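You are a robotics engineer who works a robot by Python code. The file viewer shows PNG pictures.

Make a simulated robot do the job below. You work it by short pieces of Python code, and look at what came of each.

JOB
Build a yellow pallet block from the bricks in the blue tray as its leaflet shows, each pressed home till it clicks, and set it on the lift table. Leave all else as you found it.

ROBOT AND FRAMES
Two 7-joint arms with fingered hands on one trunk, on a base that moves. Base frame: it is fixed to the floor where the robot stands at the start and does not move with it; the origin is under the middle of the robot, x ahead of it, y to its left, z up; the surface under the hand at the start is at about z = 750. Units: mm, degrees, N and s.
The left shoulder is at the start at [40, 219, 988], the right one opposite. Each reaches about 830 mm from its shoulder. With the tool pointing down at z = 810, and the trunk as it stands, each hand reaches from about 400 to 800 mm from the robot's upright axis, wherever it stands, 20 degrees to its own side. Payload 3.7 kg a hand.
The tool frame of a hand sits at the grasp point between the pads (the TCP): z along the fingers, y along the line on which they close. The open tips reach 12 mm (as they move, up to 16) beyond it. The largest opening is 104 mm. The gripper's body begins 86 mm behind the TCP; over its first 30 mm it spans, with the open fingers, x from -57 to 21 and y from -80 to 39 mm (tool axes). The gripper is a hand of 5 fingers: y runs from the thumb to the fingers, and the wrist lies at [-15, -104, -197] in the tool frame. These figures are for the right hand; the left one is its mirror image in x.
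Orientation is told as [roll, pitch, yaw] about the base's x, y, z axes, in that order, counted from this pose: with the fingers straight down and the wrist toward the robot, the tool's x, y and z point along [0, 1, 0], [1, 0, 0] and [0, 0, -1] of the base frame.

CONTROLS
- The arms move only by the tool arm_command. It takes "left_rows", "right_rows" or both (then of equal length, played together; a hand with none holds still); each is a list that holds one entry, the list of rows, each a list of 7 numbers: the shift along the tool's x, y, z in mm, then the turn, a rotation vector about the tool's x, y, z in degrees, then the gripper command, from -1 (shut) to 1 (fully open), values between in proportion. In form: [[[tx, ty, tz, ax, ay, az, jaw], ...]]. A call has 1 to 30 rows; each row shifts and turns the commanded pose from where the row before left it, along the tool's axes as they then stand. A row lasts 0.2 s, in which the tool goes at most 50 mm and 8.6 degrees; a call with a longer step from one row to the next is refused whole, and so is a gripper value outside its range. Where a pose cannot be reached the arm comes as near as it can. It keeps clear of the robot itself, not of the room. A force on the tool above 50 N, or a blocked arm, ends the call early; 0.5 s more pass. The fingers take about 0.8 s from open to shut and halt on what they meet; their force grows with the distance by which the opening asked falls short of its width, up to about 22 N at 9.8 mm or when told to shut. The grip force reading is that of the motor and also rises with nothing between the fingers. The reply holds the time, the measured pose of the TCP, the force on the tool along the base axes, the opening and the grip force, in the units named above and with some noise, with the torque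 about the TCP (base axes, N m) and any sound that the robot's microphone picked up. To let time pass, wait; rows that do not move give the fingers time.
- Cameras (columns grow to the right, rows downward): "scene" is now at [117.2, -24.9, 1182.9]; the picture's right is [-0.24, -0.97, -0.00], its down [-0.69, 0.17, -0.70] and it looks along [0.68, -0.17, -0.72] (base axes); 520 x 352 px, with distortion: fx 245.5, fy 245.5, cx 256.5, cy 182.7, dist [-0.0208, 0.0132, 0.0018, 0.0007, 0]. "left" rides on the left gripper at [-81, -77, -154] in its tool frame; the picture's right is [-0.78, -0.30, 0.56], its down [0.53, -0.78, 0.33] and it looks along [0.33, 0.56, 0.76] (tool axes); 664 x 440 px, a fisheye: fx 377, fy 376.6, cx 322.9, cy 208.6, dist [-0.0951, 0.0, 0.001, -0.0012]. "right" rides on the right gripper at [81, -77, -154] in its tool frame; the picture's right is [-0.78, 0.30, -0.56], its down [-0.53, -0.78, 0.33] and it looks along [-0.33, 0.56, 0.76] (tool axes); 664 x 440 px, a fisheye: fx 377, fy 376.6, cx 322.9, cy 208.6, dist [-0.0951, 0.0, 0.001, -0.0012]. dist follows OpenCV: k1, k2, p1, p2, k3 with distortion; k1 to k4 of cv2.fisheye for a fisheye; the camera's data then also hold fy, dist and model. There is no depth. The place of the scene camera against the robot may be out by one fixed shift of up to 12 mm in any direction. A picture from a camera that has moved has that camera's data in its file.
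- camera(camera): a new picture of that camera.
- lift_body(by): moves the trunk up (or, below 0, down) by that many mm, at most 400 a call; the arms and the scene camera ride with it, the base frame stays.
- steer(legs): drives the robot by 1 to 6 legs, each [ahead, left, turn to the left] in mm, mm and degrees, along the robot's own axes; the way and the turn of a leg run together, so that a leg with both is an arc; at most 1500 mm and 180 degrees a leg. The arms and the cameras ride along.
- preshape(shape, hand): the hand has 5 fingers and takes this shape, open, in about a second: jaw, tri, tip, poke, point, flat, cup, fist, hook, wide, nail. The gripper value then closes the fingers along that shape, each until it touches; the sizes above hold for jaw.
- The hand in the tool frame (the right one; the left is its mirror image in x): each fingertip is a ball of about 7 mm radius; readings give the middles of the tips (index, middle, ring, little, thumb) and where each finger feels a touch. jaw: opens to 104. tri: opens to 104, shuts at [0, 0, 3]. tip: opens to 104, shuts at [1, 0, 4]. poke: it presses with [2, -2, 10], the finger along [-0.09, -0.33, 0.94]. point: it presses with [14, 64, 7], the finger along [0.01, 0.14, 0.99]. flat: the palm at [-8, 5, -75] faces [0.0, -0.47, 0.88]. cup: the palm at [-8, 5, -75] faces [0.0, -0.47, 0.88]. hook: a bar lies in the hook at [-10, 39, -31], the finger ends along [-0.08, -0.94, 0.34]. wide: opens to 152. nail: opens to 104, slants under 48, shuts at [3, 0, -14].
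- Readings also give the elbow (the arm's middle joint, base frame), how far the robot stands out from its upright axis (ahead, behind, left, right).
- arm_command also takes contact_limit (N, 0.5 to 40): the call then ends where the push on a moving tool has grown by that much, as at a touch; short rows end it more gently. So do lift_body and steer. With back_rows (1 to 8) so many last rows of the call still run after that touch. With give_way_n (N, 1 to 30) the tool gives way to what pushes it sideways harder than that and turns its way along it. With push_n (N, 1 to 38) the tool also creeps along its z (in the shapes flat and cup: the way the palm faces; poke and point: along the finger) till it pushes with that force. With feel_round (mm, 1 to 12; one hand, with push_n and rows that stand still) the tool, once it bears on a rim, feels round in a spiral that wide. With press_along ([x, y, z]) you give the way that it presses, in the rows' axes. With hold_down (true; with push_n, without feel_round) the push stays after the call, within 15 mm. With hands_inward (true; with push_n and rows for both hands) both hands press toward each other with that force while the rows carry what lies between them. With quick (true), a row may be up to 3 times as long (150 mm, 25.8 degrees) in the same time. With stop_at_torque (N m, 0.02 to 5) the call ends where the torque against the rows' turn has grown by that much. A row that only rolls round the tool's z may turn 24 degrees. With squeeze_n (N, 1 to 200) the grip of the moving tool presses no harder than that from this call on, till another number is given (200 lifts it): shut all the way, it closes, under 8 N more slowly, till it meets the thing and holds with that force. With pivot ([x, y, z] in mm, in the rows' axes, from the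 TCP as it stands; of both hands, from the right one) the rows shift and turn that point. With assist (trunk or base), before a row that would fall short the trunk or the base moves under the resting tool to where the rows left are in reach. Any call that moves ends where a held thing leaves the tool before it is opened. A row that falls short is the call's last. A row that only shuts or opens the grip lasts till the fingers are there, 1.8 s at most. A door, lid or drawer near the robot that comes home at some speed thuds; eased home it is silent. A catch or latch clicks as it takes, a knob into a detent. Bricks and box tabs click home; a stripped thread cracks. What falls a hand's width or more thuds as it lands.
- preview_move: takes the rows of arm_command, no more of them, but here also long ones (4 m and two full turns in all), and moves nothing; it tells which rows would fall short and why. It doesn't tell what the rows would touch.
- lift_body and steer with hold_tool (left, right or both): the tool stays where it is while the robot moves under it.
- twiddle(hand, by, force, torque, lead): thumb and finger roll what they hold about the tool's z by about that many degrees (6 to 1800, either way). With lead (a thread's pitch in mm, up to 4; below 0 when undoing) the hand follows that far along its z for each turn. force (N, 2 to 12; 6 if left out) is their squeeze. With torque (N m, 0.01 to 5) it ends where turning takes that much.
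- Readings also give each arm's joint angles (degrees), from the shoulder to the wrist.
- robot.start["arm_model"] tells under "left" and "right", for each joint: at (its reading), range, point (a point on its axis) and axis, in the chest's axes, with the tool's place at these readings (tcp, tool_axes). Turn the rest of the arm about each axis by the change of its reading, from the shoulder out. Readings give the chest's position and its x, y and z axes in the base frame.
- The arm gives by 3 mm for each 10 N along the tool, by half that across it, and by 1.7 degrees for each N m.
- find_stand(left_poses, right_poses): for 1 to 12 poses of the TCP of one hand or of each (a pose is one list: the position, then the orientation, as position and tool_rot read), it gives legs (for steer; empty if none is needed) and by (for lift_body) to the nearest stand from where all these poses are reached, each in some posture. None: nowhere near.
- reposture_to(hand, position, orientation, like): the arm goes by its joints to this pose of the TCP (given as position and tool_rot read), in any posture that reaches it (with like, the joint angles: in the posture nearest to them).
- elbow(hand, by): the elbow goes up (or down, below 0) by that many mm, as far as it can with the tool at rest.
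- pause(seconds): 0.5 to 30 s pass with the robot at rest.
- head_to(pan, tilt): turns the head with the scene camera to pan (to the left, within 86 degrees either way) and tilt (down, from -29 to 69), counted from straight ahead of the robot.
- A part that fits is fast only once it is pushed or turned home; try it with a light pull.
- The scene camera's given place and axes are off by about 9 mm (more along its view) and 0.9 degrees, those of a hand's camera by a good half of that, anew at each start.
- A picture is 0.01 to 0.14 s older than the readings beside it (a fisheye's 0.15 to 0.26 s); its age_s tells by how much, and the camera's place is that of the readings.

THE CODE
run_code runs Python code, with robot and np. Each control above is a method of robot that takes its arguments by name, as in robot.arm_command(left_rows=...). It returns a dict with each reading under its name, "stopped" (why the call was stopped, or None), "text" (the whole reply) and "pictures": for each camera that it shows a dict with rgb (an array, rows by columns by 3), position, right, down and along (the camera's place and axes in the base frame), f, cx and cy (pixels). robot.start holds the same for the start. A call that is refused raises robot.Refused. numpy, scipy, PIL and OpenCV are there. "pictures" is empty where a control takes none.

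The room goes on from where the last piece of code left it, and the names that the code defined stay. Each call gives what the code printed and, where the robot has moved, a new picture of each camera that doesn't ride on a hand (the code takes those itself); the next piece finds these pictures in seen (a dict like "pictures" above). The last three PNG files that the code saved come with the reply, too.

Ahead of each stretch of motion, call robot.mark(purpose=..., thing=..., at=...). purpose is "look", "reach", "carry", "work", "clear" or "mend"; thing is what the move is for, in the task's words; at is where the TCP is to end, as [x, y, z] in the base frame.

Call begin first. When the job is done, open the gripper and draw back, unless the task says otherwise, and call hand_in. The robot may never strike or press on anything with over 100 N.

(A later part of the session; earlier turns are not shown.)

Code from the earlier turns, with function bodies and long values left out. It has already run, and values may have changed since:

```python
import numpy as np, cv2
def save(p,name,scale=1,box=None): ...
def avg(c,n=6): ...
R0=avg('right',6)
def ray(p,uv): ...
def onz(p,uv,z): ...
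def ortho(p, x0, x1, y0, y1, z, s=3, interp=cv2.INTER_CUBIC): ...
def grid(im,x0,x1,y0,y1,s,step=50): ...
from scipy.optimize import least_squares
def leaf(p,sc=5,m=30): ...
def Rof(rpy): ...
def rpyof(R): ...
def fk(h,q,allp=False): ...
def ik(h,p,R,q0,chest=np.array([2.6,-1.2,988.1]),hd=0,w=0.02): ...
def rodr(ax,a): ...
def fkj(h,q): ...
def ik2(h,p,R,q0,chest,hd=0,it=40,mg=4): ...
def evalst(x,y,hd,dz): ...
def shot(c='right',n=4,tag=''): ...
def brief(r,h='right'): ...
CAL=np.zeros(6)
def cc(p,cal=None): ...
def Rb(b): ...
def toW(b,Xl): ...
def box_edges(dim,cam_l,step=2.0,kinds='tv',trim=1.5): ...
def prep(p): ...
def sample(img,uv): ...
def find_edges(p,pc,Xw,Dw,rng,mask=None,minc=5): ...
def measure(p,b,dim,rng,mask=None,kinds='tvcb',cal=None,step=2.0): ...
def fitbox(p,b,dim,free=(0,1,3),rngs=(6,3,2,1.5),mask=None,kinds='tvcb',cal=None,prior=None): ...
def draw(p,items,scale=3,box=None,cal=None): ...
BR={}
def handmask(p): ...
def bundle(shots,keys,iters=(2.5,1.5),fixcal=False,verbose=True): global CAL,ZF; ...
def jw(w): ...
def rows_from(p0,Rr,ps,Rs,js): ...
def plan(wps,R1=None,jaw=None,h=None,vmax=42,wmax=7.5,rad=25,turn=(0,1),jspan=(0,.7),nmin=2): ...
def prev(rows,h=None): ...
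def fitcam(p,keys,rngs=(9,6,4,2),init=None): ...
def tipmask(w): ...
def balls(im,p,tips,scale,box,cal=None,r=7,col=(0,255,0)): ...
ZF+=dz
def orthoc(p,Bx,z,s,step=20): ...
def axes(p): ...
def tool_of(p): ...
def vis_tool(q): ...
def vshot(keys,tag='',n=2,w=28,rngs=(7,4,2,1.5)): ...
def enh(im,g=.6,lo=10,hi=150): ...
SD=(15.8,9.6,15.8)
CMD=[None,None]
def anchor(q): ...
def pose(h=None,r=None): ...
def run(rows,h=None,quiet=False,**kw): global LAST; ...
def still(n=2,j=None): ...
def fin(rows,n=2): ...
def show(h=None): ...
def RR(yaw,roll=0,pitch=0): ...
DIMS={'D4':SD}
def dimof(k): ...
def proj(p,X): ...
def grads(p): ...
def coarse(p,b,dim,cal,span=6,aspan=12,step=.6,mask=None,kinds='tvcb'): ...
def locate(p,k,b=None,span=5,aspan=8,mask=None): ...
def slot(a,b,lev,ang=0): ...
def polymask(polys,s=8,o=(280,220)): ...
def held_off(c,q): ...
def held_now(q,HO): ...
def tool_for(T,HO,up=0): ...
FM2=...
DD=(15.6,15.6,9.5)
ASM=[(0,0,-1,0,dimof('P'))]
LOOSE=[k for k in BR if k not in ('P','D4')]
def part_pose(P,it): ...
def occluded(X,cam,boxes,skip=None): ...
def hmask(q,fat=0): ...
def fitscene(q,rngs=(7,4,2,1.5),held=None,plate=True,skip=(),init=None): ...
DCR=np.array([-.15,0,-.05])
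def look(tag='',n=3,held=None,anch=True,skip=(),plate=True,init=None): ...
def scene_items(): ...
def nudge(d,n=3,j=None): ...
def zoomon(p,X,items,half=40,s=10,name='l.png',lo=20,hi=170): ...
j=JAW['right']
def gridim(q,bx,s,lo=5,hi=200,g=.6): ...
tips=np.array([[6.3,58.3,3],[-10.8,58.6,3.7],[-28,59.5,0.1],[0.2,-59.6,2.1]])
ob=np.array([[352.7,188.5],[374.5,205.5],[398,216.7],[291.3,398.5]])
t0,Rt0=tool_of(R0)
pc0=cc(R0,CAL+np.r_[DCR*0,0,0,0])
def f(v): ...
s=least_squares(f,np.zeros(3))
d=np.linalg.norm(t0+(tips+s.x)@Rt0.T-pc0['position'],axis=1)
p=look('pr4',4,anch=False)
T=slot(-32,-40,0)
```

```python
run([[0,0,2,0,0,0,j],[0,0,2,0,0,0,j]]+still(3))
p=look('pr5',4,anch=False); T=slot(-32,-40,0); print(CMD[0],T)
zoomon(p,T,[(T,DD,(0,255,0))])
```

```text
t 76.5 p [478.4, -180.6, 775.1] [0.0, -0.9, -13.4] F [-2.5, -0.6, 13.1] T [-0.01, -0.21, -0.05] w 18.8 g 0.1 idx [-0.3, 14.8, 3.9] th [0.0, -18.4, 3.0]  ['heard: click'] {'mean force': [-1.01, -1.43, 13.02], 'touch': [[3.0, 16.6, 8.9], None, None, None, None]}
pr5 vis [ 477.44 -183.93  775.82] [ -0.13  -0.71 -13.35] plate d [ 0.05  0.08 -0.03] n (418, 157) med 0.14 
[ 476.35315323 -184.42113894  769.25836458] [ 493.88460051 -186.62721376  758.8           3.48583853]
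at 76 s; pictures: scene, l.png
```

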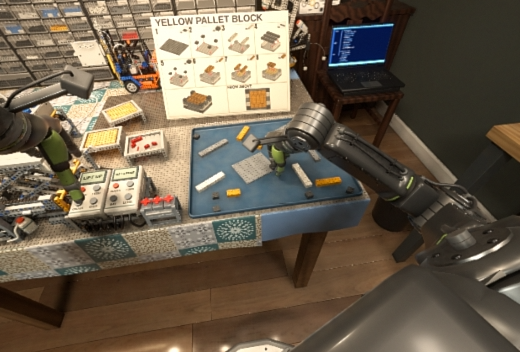

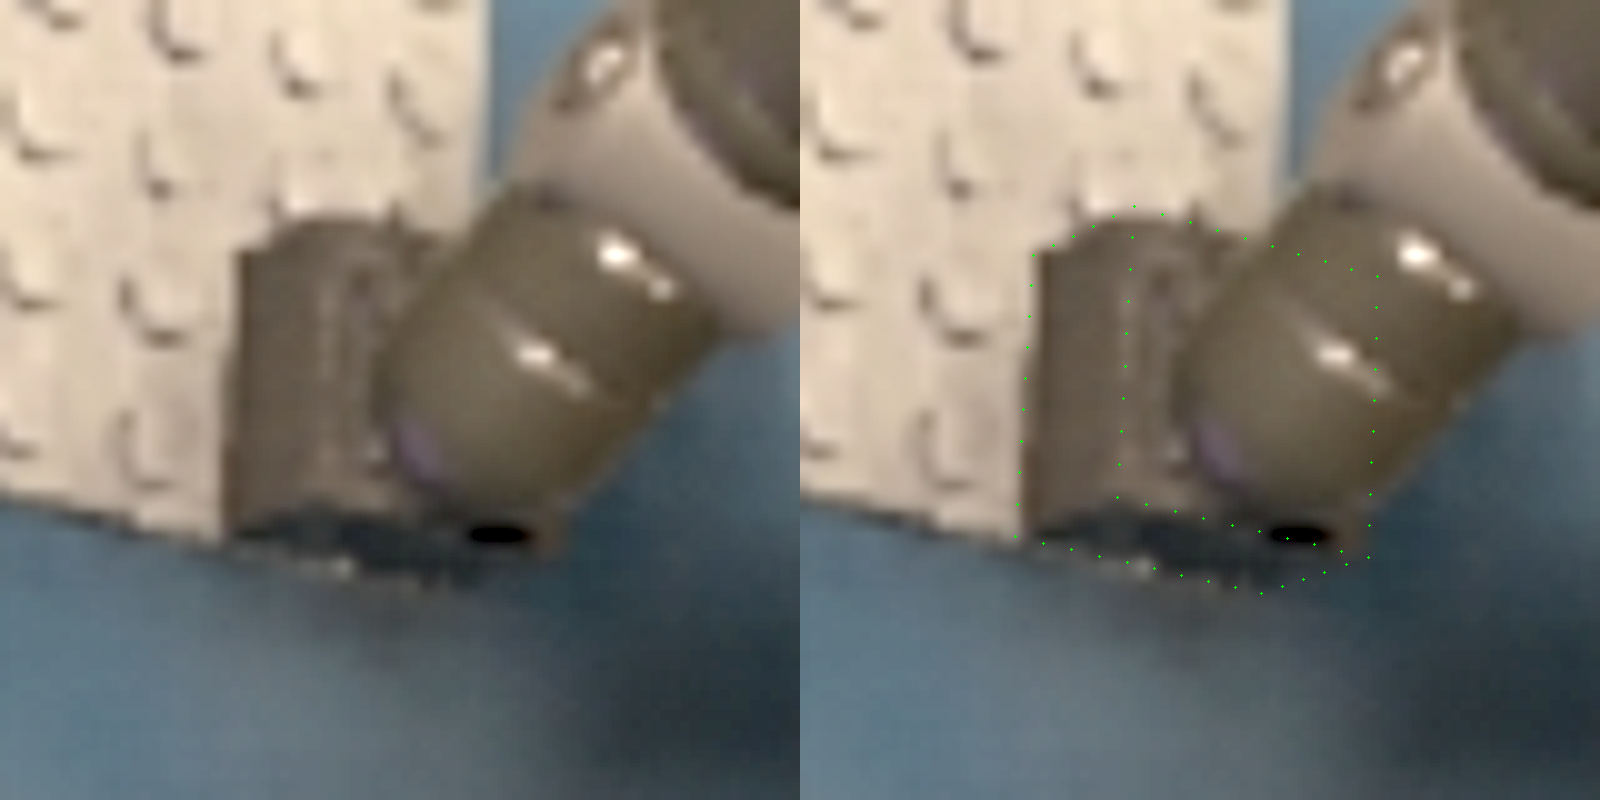

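```python
ASM.append((-32,-40,0,0,(15.7,15.7,9.6)))
GZ=12.1
def goto_pick(k,yaw,w=28,up=3.5,clear=38,what='dark grey 2x2 brick',off=(0,0),purpose='reach'):
    b=BR[k]; R=RR(yaw); tp=np.array([b[0],b[1],ZF+GZ])-R@np.array([.3+off[0],-.7+off[1],0])
    robot.mark(purpose=purpose,thing=what,at=[round(x) for x in tp])
    c0=CMD[0].copy(); zt=max(ZF+GZ+clear,c0[2]+18)
    rows=fin(plan([[c0[0],c0[1],zt+4],[tp[0],tp[1],max(ZF+GZ+clear,zt-15)],tp+[0,0,up]],R,jw(w),rad=14,turn=(.15,.8),jspan=(.2,.6),vmax=36),4)
    t=robot.preview_move(right_rows=[rows])['text']
    if not t.startswith('every row is in reach'): print(t); raise RuntimeError('reach')
    run(rows); q=look('at '+k,6,skip=(k,))
    BR[k]=locate(q,k,span=3,aspan=6,mask=hmask(q,-3)); return q
p=goto_pick('D6',-22.4); zoomon(p,BR['D6'],[(BR['D6'],DD)],50,8)
```

```text
t 79.0 p [455.6, -336.7, 768.1] [-0.2, -0.1, -22.2] F [0.0, -0.5, 1.0] T [0.01, -0.02, -0.02] w 27.7 g 0.1 idx [0.0, 20.9, 4.2] th [0.3, -22.1, 3.4]   {'mean force': [-0.18, -0.28, -0.04]}
at D6 vis [ 452.03 -340.51  770.86] [ -0.18   0.05 -22.31] plate d [ 2.17 -0.43  1.53] n (597, 129) med 0.12   vis-cmd [-0.23 -0.13 -0.34] [-0.14  0.11  0.09]
D6 at [ 453.77 -341.33  755.6   -19.39] moved [ 2.05 -1.5   3.03] score 11.7 err 0.22 n 49
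at 79 s; pictures: scene, l.png
```

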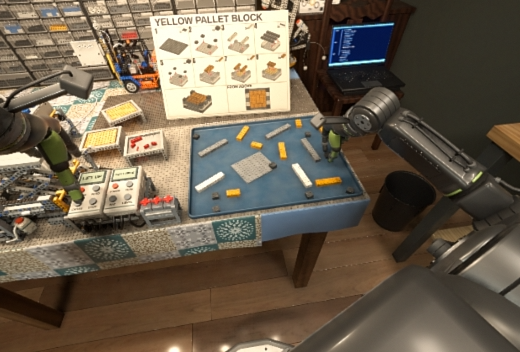

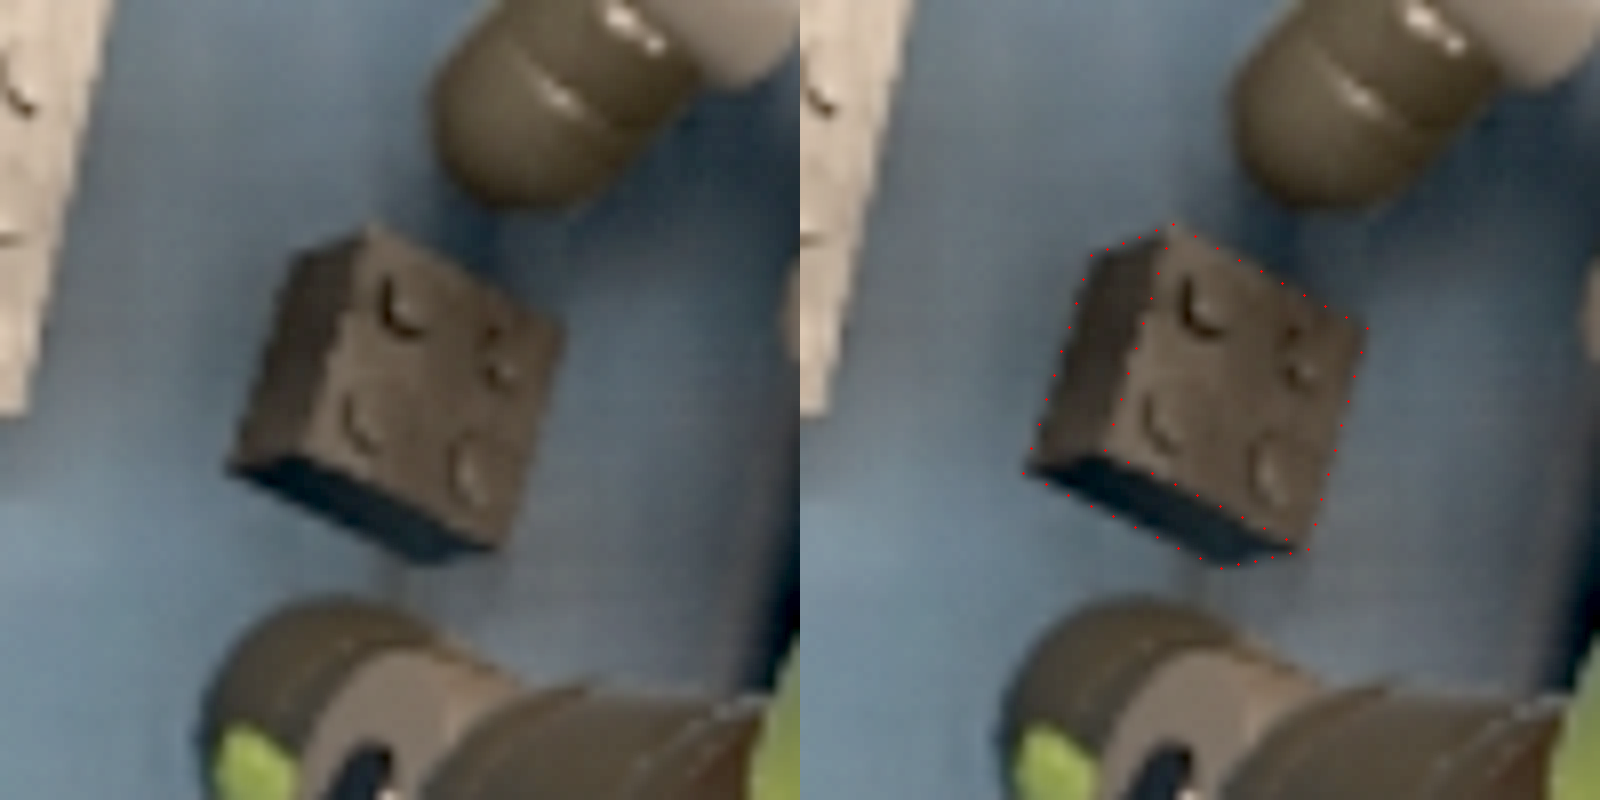

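```python
def grasp(k,yaw,sq=1.2,ask=6,dz=0.1,off=(0,0)):
    b=BR[k]; R=RR(yaw); tp=np.array([b[0],b[1],ZF+GZ+dz])-R@np.array([.5+off[0],-.3+off[1],0])
    c0=CMD[0].copy()
    rows=plan([[tp[0],tp[1],c0[2]-.3*(c0[2]-tp[2])],tp],R,vmax=3,wmax=4,rad=1,turn=(0,.6))
    run(fin(rows,2),quiet=True)
    run(still(3,jw(ask)),squeeze_n=sq)
    LOOSE.remove(k)
p0=p
grasp('D6',BR['D6'][3])
p=look('g',8,anch=False)
c,e,n=fitbox(p,BR['D6'],DD,cal=CAL+p['dc'],rngs=(2,1.5,1.2),mask=FM2); HO=held_off(c,p); print((c-BR['D6']).round(2),e,n,HO)
zoomon(p,c,[(c,DD)],40,10)
```

```text
t 81.8 p [455.2, -337.9, 767.1] [0.0, 0.1, -19.7] F [-1.3, -1.1, 1.8] T [0.0, 0.0, -0.03] w 8.5 g 1.1 idx [0.8, 11.1, 4.2] th [-0.5, -11.5, 2.6]   {'mean force': [0.18, -0.52, 0.59]}
g vis [ 452.63 -341.5   768.08] [ -0.15   0.26 -19.66] plate d [0.06 0.02 0.01] n (588, 133) med 0.10 
[-1.2   0.35  0.   -0.33] 0.09509522537904108 22 (array([ 0.50141882, -0.17446491, 12.48342021]), np.float64(-0.054653479432406726))
at 82 s; pictures: scene, l.png
```

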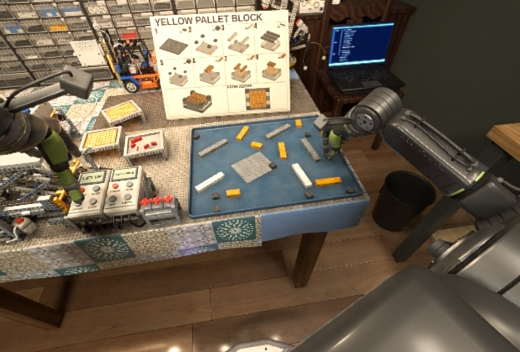

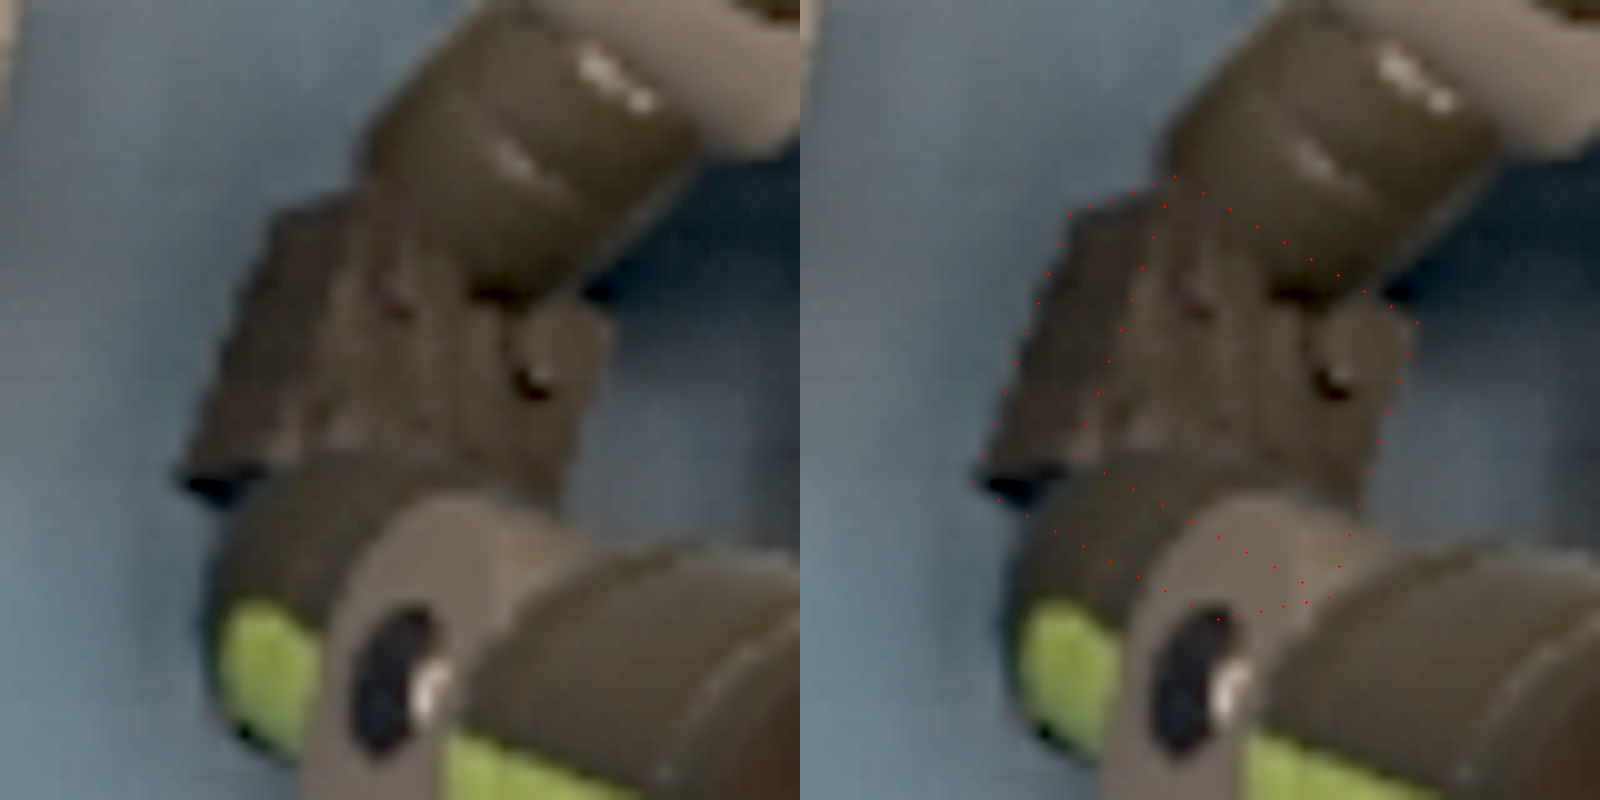

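```python
def carry(S,HO,dim,up=5,what='dark grey 2x2 brick',clear=26,vmax=34):
    T=slot(*S); tp,Rt=tool_for(T,HO,up)
    robot.mark(purpose='carry',thing=what,at=[round(x) for x in tool_for(T,HO,0)[0]])
    c0=CMD[0].copy(); zt=max(tp[2]+clear-up,ZF+GZ+34)
    rows=fin(plan([[c0[0],c0[1],zt+3],[tp[0],tp[1],zt],tp],Rt,rad=12,turn=(.2,.8),vmax=vmax),4)
    t=robot.preview_move(right_rows=[rows])['text']
    if not t.startswith('every row is in reach'): print(t); raise RuntimeError('reach')
    run(rows); return look('hover',8,(HO,dim))
def refit(q,HO,dim,mask,S,rngs=(2.5,2,1.5,1.2)):
    hb=held_now(q,HO); c,e,n=fitbox(q,hb,dim,cal=CAL+q['dc'],rngs=rngs,mask=mask); H2=held_off(c,q)
    print('held',H2[0].round(2),round(H2[1],2),'(was',HO[0].round(2),round(HO[1],2),') e %.2f n %d'%(e,n),'err',(c-slot(*S)).round(2)); return H2,c
S=(32,-40,0,0)
p=carry(S,HO,DD); H2,c=refit(p,HO,DD,FM2,S); zoomon(p,c,[(c,DD)],40,10)
```

```text
t 84.3 p [563.9, -180.2, 787.4] [0.2, 0.1, 4.8] F [-0.7, 0.0, -0.2] T [0.02, 0.03, 0.0] w 6.1 g 0.1 idx [1.0, 10.0, 4.2] th [0.0, -10.9, 2.9] STOP:stopped in row 11 (right hand): the held thing left the tool; the commanded pose is now the measured one ['stopped in row 11 (right hand): the held thing left the tool; the commanded pose is now the measured one'] 
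hover vis [ 563.24 -184.32  789.13] [-0.02  0.12  4.76] plate d [-0.02 -0.12 -0.08] n (462, 193) med 0.11   vis-cmd [ 2.01 -1.63 12.85] [-0.03  0.12 -0.33]
held [ 0.62 -0.2  12.48] 0.59 (was [ 0.5  -0.17 12.48] -0.05 ) e 0.26 n 7 err [ 2.03 -1.34 17.85  0.39]
at 84 s; pictures: scene, l.png
```

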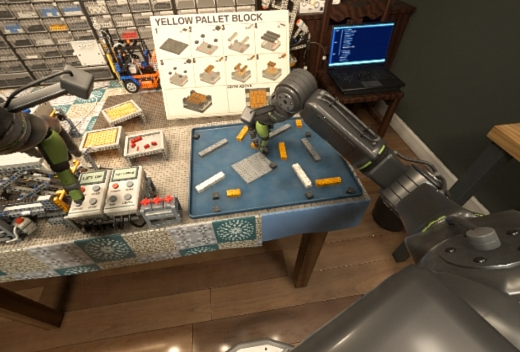

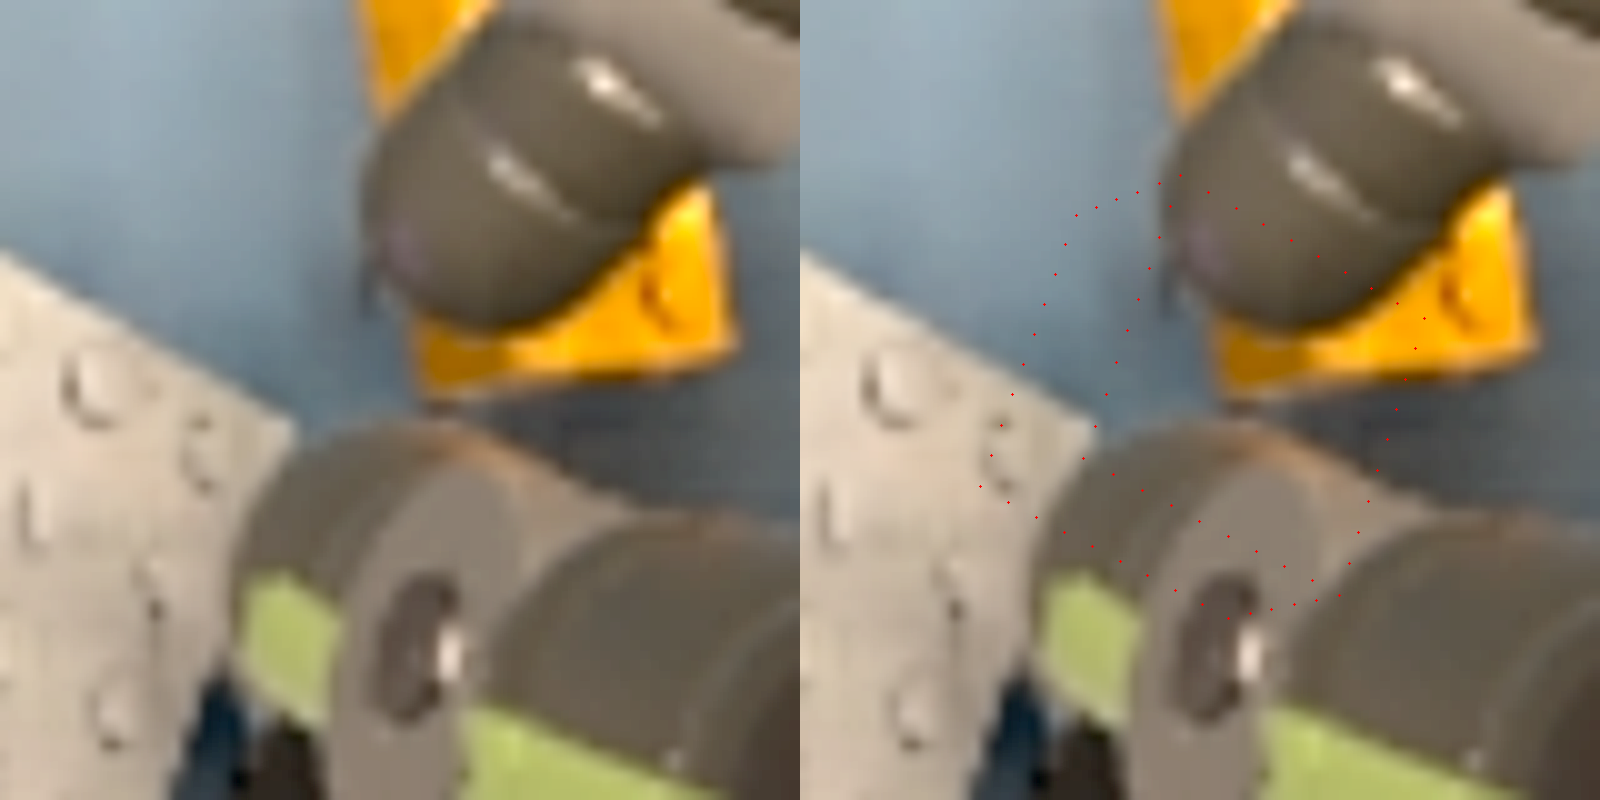

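```python
save(draw(p,scene_items(),3.6,(200,180,600,440),CAL+p['dc']),'r.png')
s=avg('scene',4); save(s,'s.png',7,(180,110,370,225))
```

```text
at 84 s; pictures: r.png, s.png
```

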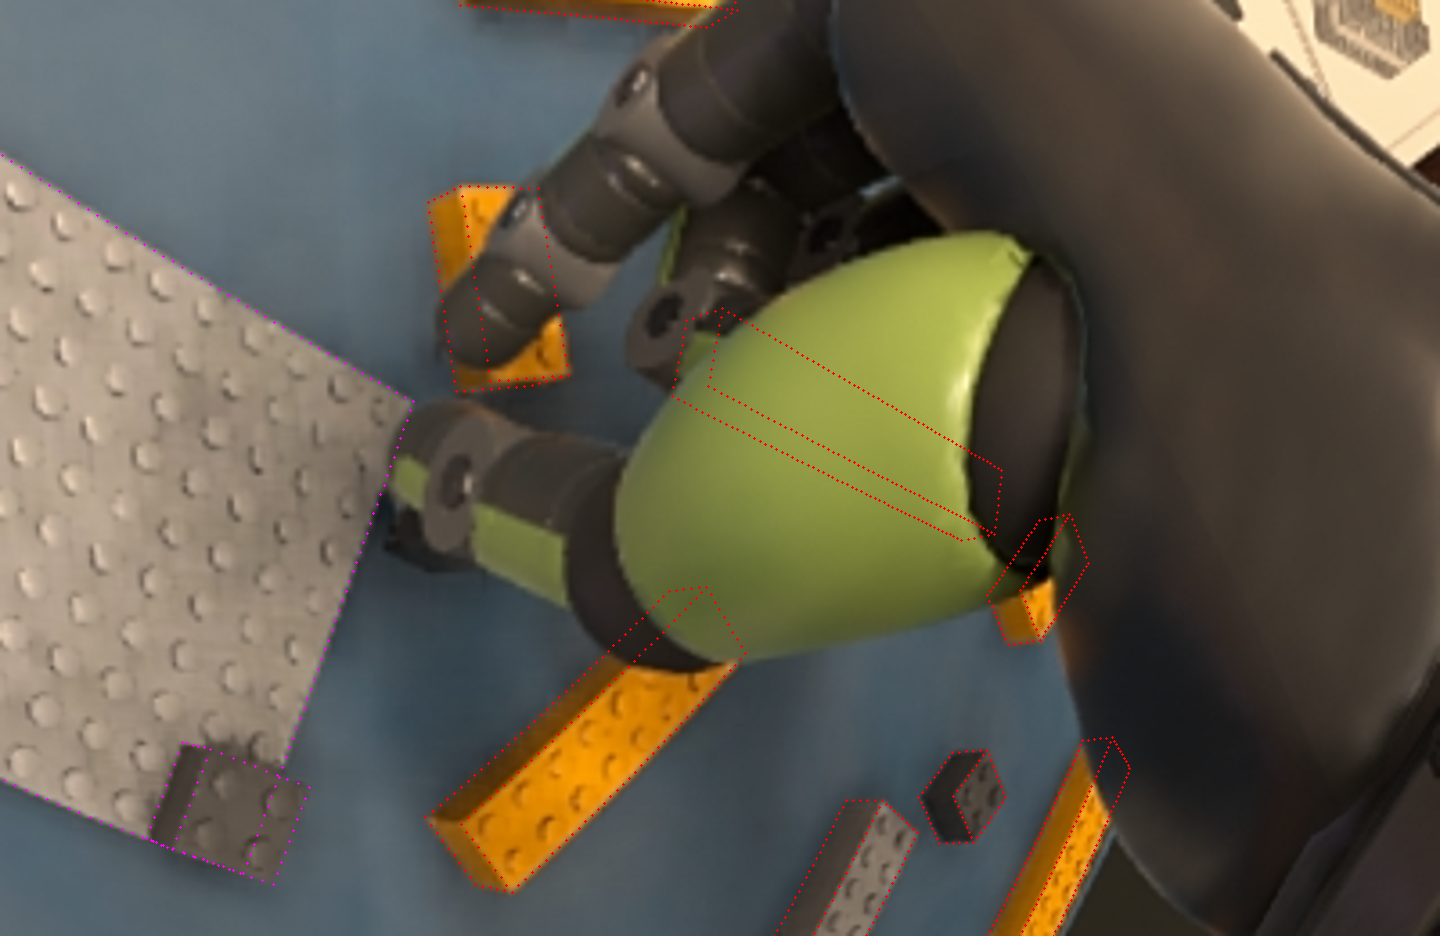

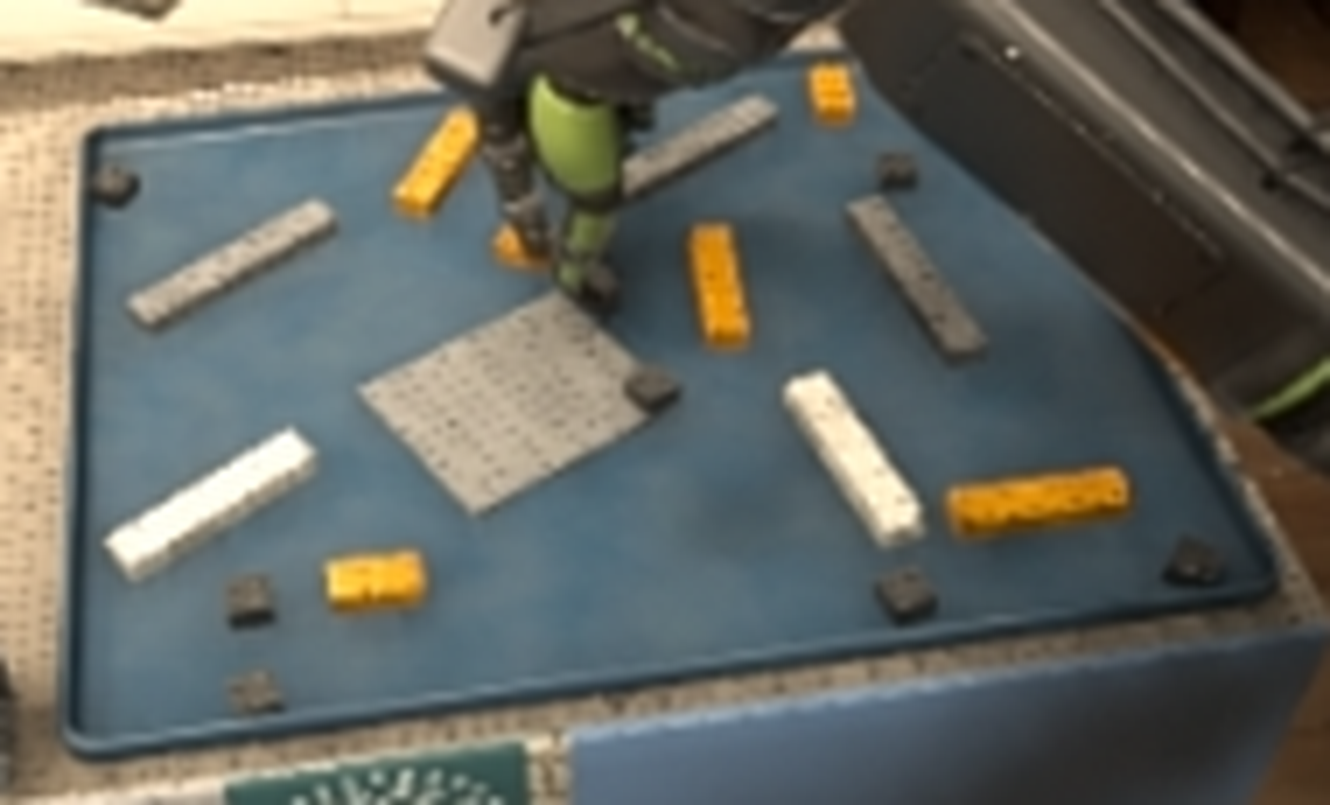

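```python
robot.mark(purpose='mend',thing='dropped dark grey 2x2 brick',at=[548,-204,790])
run(fin(plan([[547,-205,791]],jaw=jw(34),vmax=14),3))
p=look('drop',8)
X=onz(cc(p,CAL+p['dc']),np.array([315,305.]),ZF); print(X)
save(gridim(p,(260,240,380,360),8,10,150),'l.png')
```

```text
t 85.4 p [547.9, -200.6, 788.6] [0.2, 0.1, 4.8] F [0.4, 0.1, -0.3] T [-0.02, 0.02, 0.02] w 33.5 g 0.1 idx [-0.4, 24.0, 4.0] th [0.4, -25.4, 3.9]   {'mean force': [-0.01, -0.41, 0.24]}
drop vis [ 546.14 -204.85  790.46] [0.01 0.22 4.79] plate d [ 0.01 -0.01  0.04] n (434, 201) med 0.12   vis-cmd [-0.86  0.15 -0.54] [0.02 0.1  0.03]
[ 547.37225519 -216.15825489  755.6       ]
at 85 s; pictures: scene, l.png
```

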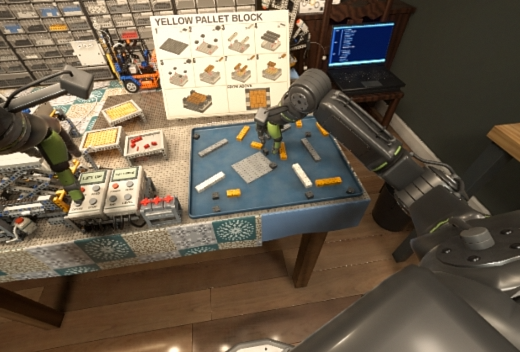

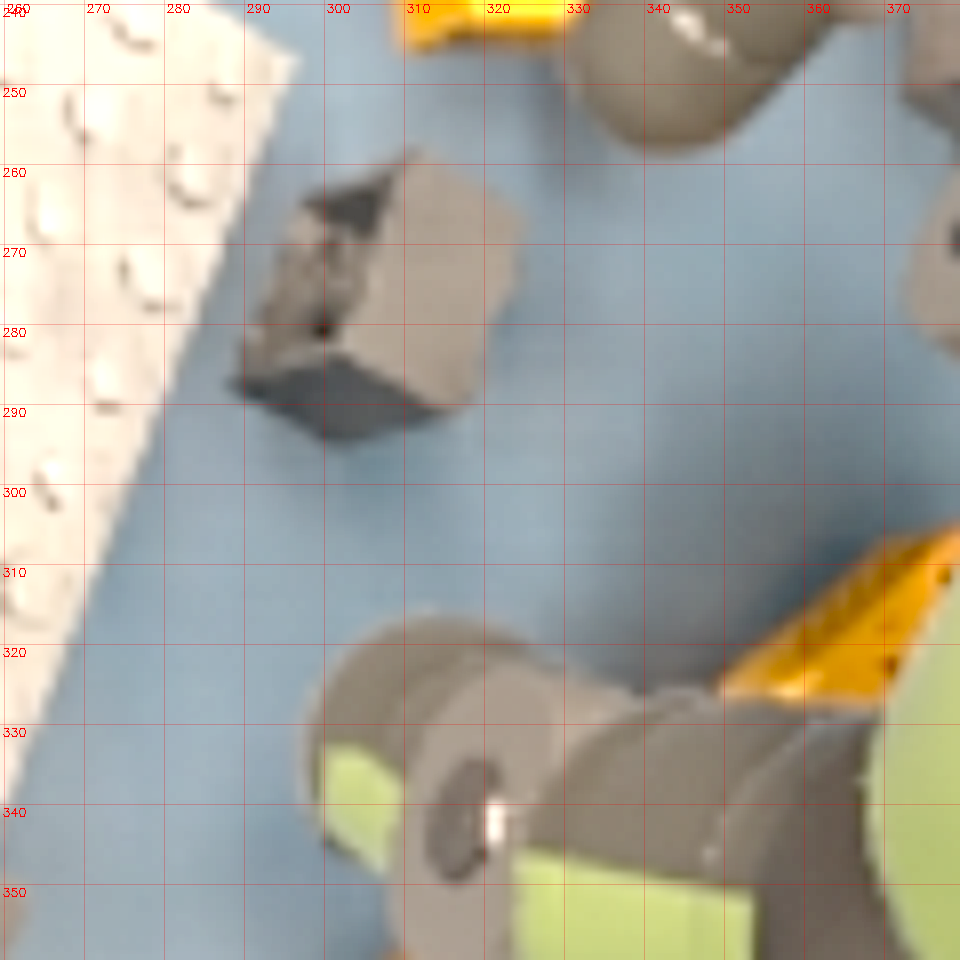

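```python
pc=cc(p,CAL+p['dc'])
X=onz(pc,np.array([[310,258.3],[325.5,266.5],[317.5,290.5],[301.5,284]]),ZF+15.8); print(X.round(1))
c=X.mean(0); d=(X[0]+X[1]-X[2]-X[3]); a=np.degrees(np.arctan2(d[1],d[0]))
bs,e,n=fitbox(p,(c[0],c[1],ZF,a),SD,cal=CAL+p['dc'],rngs=(2,1.5,1.2),kinds='tvc'); print(bs,e,n,BR['P'])
zoomon(p,bs,[(bs,SD)],30,12)
Rp=RR(bs[3],24); pinch=np.array([bs[0],bs[1],ZF+10.0]); tgt=pinch-Rp@np.array([.5,-.3,3.7])
rows=fin(plan([tgt+[0,0,20],tgt+[0,0,3]],Rp,jw(27),vmax=10,turn=(0,.6),rad=6),3); prev(rows)
```

```text
[[ 561.4 -194.6  771.4]
 [ 562.9 -204.8  771.4]
 [ 548.2 -206.3  771.4]
 [ 546.1 -196.5  771.4]]
[ 554.90452915 -200.81704067  755.6           1.80156514] 0.22220086794333133 30 [ 525.61162974 -145.30086386  755.6           4.9972236 ]
preview: every row is in reach
right fingertips at the last pose, as now bent (base frame): [[580.0, -195.0, 768.0], [554.0, -224.0, 811.0], [551.0, -243.0, 811.0], [550.0, -256.0, 813.0], [531.0, -197.0, 769.0]]
at 85 s; pictures: scene, l.png
```

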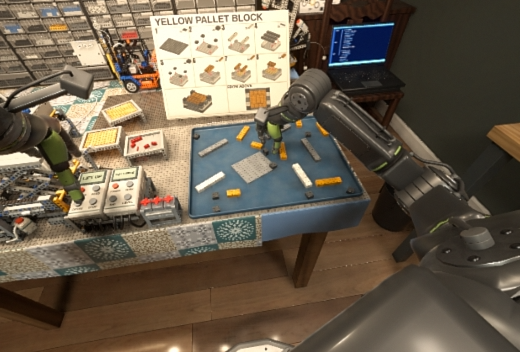

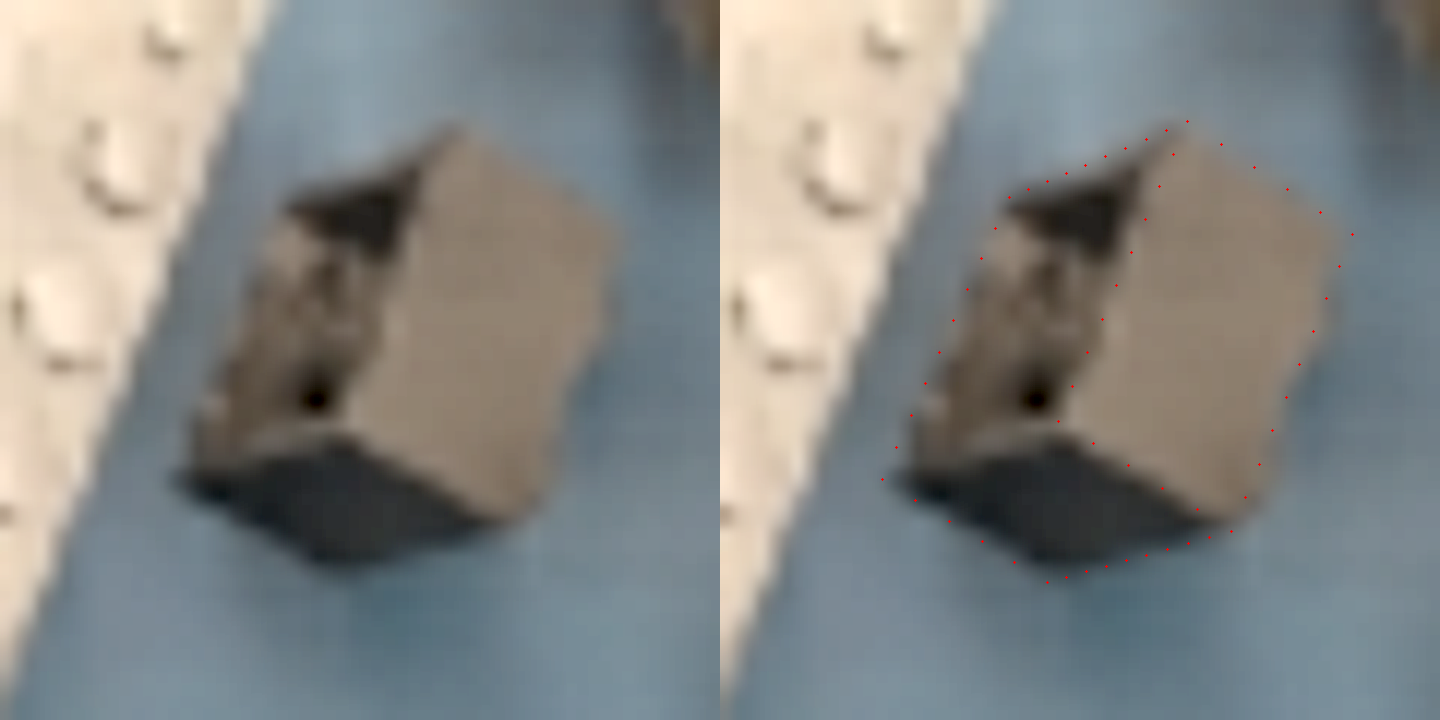

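```python
Rp=RR(bs[3],25); pinch=np.array([bs[0]-1,bs[1]-.8,ZF+10.8]); tgt=pinch-Rp@np.array([.5,-.3,3.7])
robot.mark(purpose='mend',thing='dropped dark grey 2x2 brick',at=[round(x) for x in tgt])
run(fin(plan([tgt+[0,0,19],tgt],Rp,jw(23),vmax=8,turn=(0,.55),jspan=(0,.4),rad=5),3))
BR['D6']=bs; DIMS['D6']=SD
p=look('dg',4); zoomon(p,bs,[(bs,SD)],45,8)
```

```text
t 87.7 p [554.8, -198.5, 767.8] [25.2, 0.1, 1.8] F [-0.5, 0.7, -0.4] T [0.0, 0.03, 0.02] w 24.3 g 0.0 idx [0.3, 18.1, 4.3] th [-0.3, -18.7, 2.7]   {'mean force': [-0.02, -0.1, 0.05]}
dg vis [ 554.03 -202.98  769.51] [24.93  0.17  1.74] plate d [ 0.07 -0.01  0.02] n (436, 201) med 0.15   vis-cmd [-0.23  0.65 -0.04] [-0.07  0.17 -0.06]
at 88 s; pictures: scene, l.png
```

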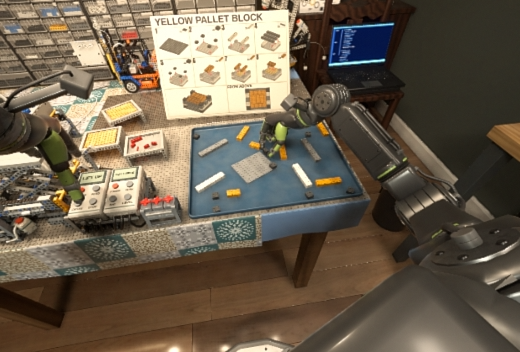

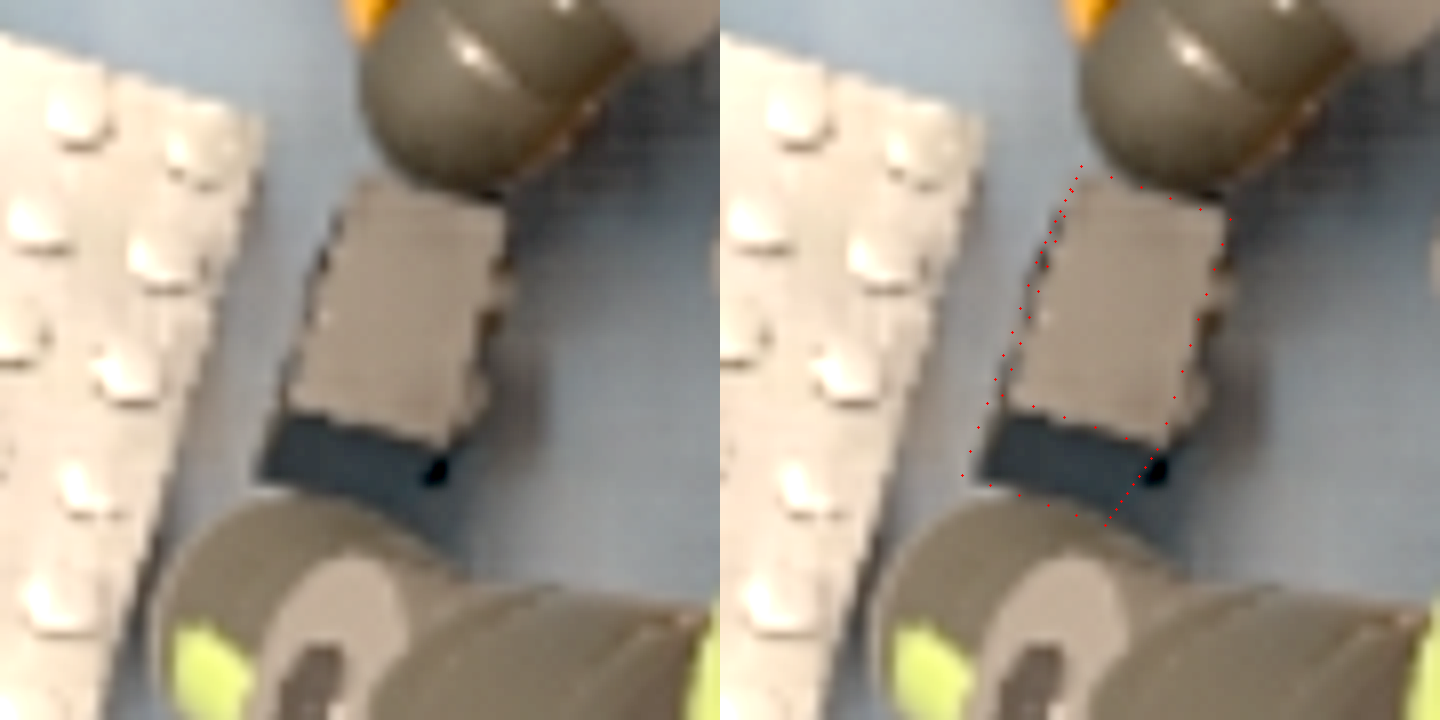

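```python
run(still(3,-1),squeeze_n=2.5)
Rq=RR(2,-48); spot=np.array([438,-135,ZF+9.3]); tq=spot-Rq@np.array([.5,-.3,3.7])
robot.mark(purpose='mend',thing='dropped dark grey 2x2 brick',at=[round(x) for x in tq])
c0=CMD[0].copy()
rows=fin(plan([c0+[0,0,38],tq+[10,0,45],tq+[0,0,7]],Rq,turn=(.12,.9),rad=15),3); t=prev(rows)
if t.startswith('every row'):
    run(rows); p=look('rot',4,init=np.zeros(6))
    save(draw(p,scene_items(),2,None,CAL+p['dc']),'r.png')
```

```text
t 89.2 p [554.8, -198.6, 768.1] [25.2, 0.1, 1.8] F [-0.2, -1.1, 1.0] T [0.02, 0.02, -0.04] w 0.0 g 2.6 idx [1.5, 10.3, 5.6] th [-0.6, -9.4, 4.3]   {'mean force': [0.17, -0.36, 0.43]}
preview: every row is in reach
right fingertips at the last pose, as now bent (base frame): [[449.0, -131.0, 770.0], [434.0, -97.0, 813.0], [431.0, -103.0, 831.0], [430.0, -106.0, 844.0], [430.0, -132.0, 771.0]]
t 93.1 p [440.7, -128.2, 773.8] [-48.0, -0.2, 1.9] F [0.4, -0.2, -0.3] T [0.0, 0.0, -0.05] w 0.0 g 2.3 idx [1.5, 10.3, 5.6] th [-0.6, -9.4, 4.3]   {'mean force': [0.11, 0.32, -0.07], 'touch': [[1.3, 7.7, 5.2], None, None, None, [-0.2, -8.2, 4.0]]}
rot vis [ 439.   -132.87  775.41] [-48.    -0.06   1.72] plate d [-0.92  8.87  2.05] n (398, 115) med 0.29   vis-cmd [ 0.79 -0.29  0.66] [ 0.   -0.06 -0.28]
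at 93 s; pictures: scene, r.png
```

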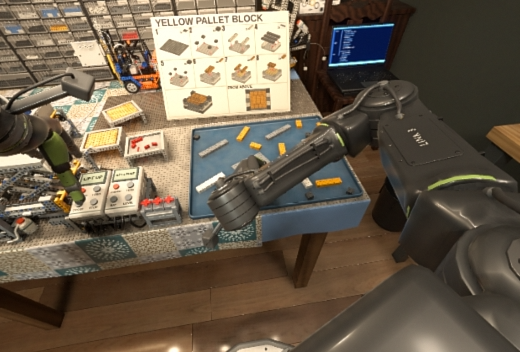

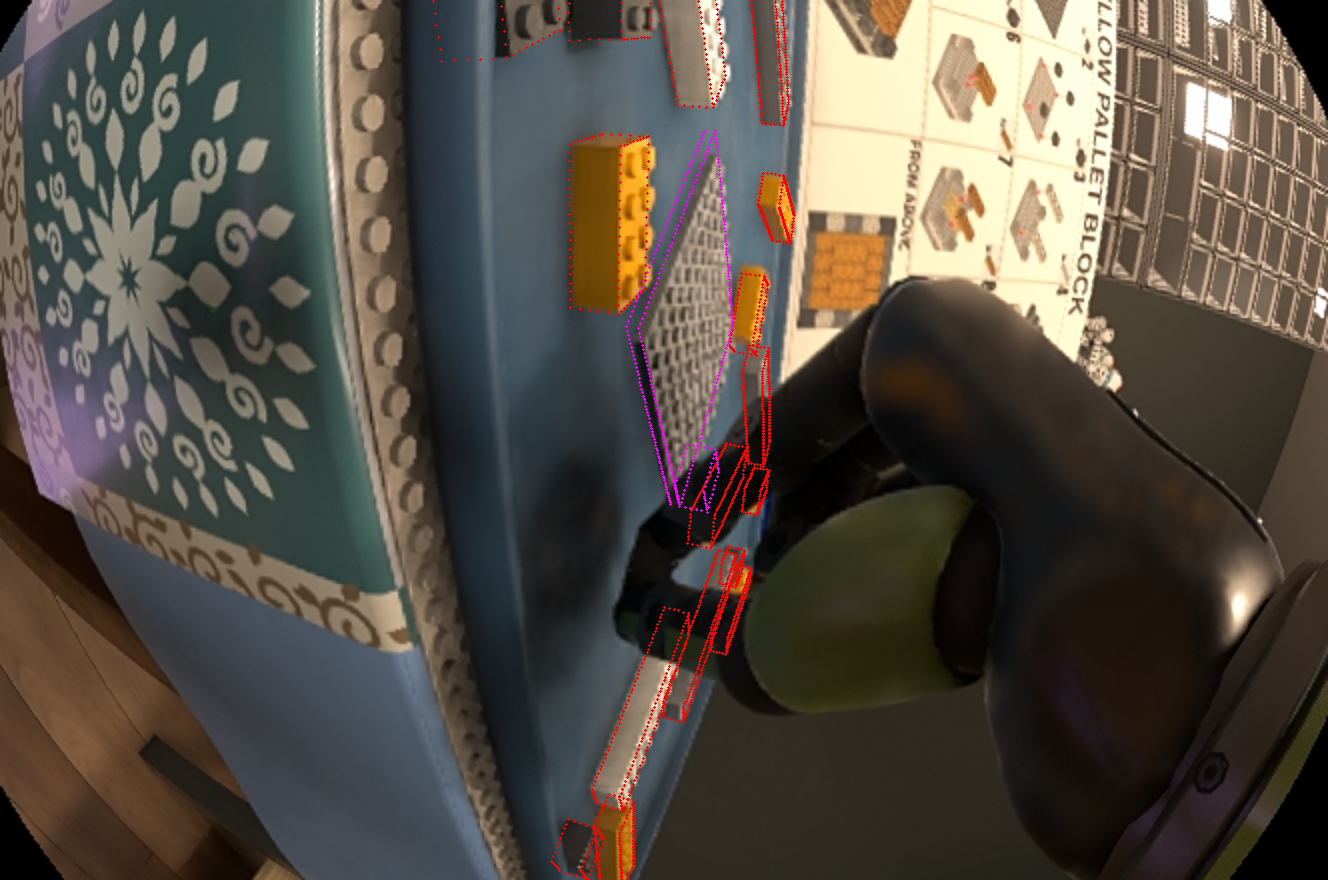

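```python
BR['P']=np.array([525.63,-145.3,ZF,5.0])
c0=CMD[0].copy()
run(fin(plan([[c0[0],c0[1],tq[2]-.3]],vmax=4),2))
run(still(2,jw(28)))
pin=CMD[0]+CMD[1]@np.array([.5,-.3,3.7])
run(fin(plan([[pin[0],pin[1]+1,ZF+GZ+4]],RR(2)),4))
DIMS.pop('D6'); p=look('up',6)
BR['D6']=locate(p,'D6',(pin[0],pin[1],ZF,2),8,20,hmask(p,-3)); zoomon(p,BR['D6'],[(BR['D6'],DD)],50,7)
```

```text
t 94.0 p [439.9, -128.4, 765.7] [-48.0, -0.3, 1.9] F [-1.1, 0.1, 1.0] T [-0.03, 0.03, 0.01] w 0.0 g 2.3 idx [1.0, 8.6, 5.0] th [-0.6, -9.4, 4.3]   {'mean force': [-0.7, 0.22, 1.04]}
t 95.6 p [439.9, -128.5, 765.4] [-48.0, -0.2, 1.9] F [-0.1, -0.2, 0.0] T [0.0, -0.02, 0.02] w 30.4 g 0.0 idx [-0.1, 22.0, 4.4] th [-0.2, -21.7, 3.3]   {'mean force': [-0.13, 0.17, 0.11]}
t 98.1 p [439.5, -130.3, 769.4] [0.2, -0.2, 2.3] F [0.3, -0.8, 0.4] T [0.01, -0.01, 0.01] w 30.3 g 0.1 idx [-0.1, 22.0, 4.4] th [-0.2, -21.7, 3.3]   {'mean force': [0.07, -0.06, -0.12]}
up vis [ 438.51 -134.79  770.93] [ 0.17 -0.07  2.41] plate d [-0.06  0.1   0.03] n (455, 86) med 0.16   vis-cmd [-0.26 -0.5  -0.77] [ 0.17 -0.06  0.41]
D6 at [ 437.84 -135.18  755.6     3.32] moved [-0.94  0.11  1.32] score 10.0 err 0.21 n 46
at 98 s; pictures: scene, l.png
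```

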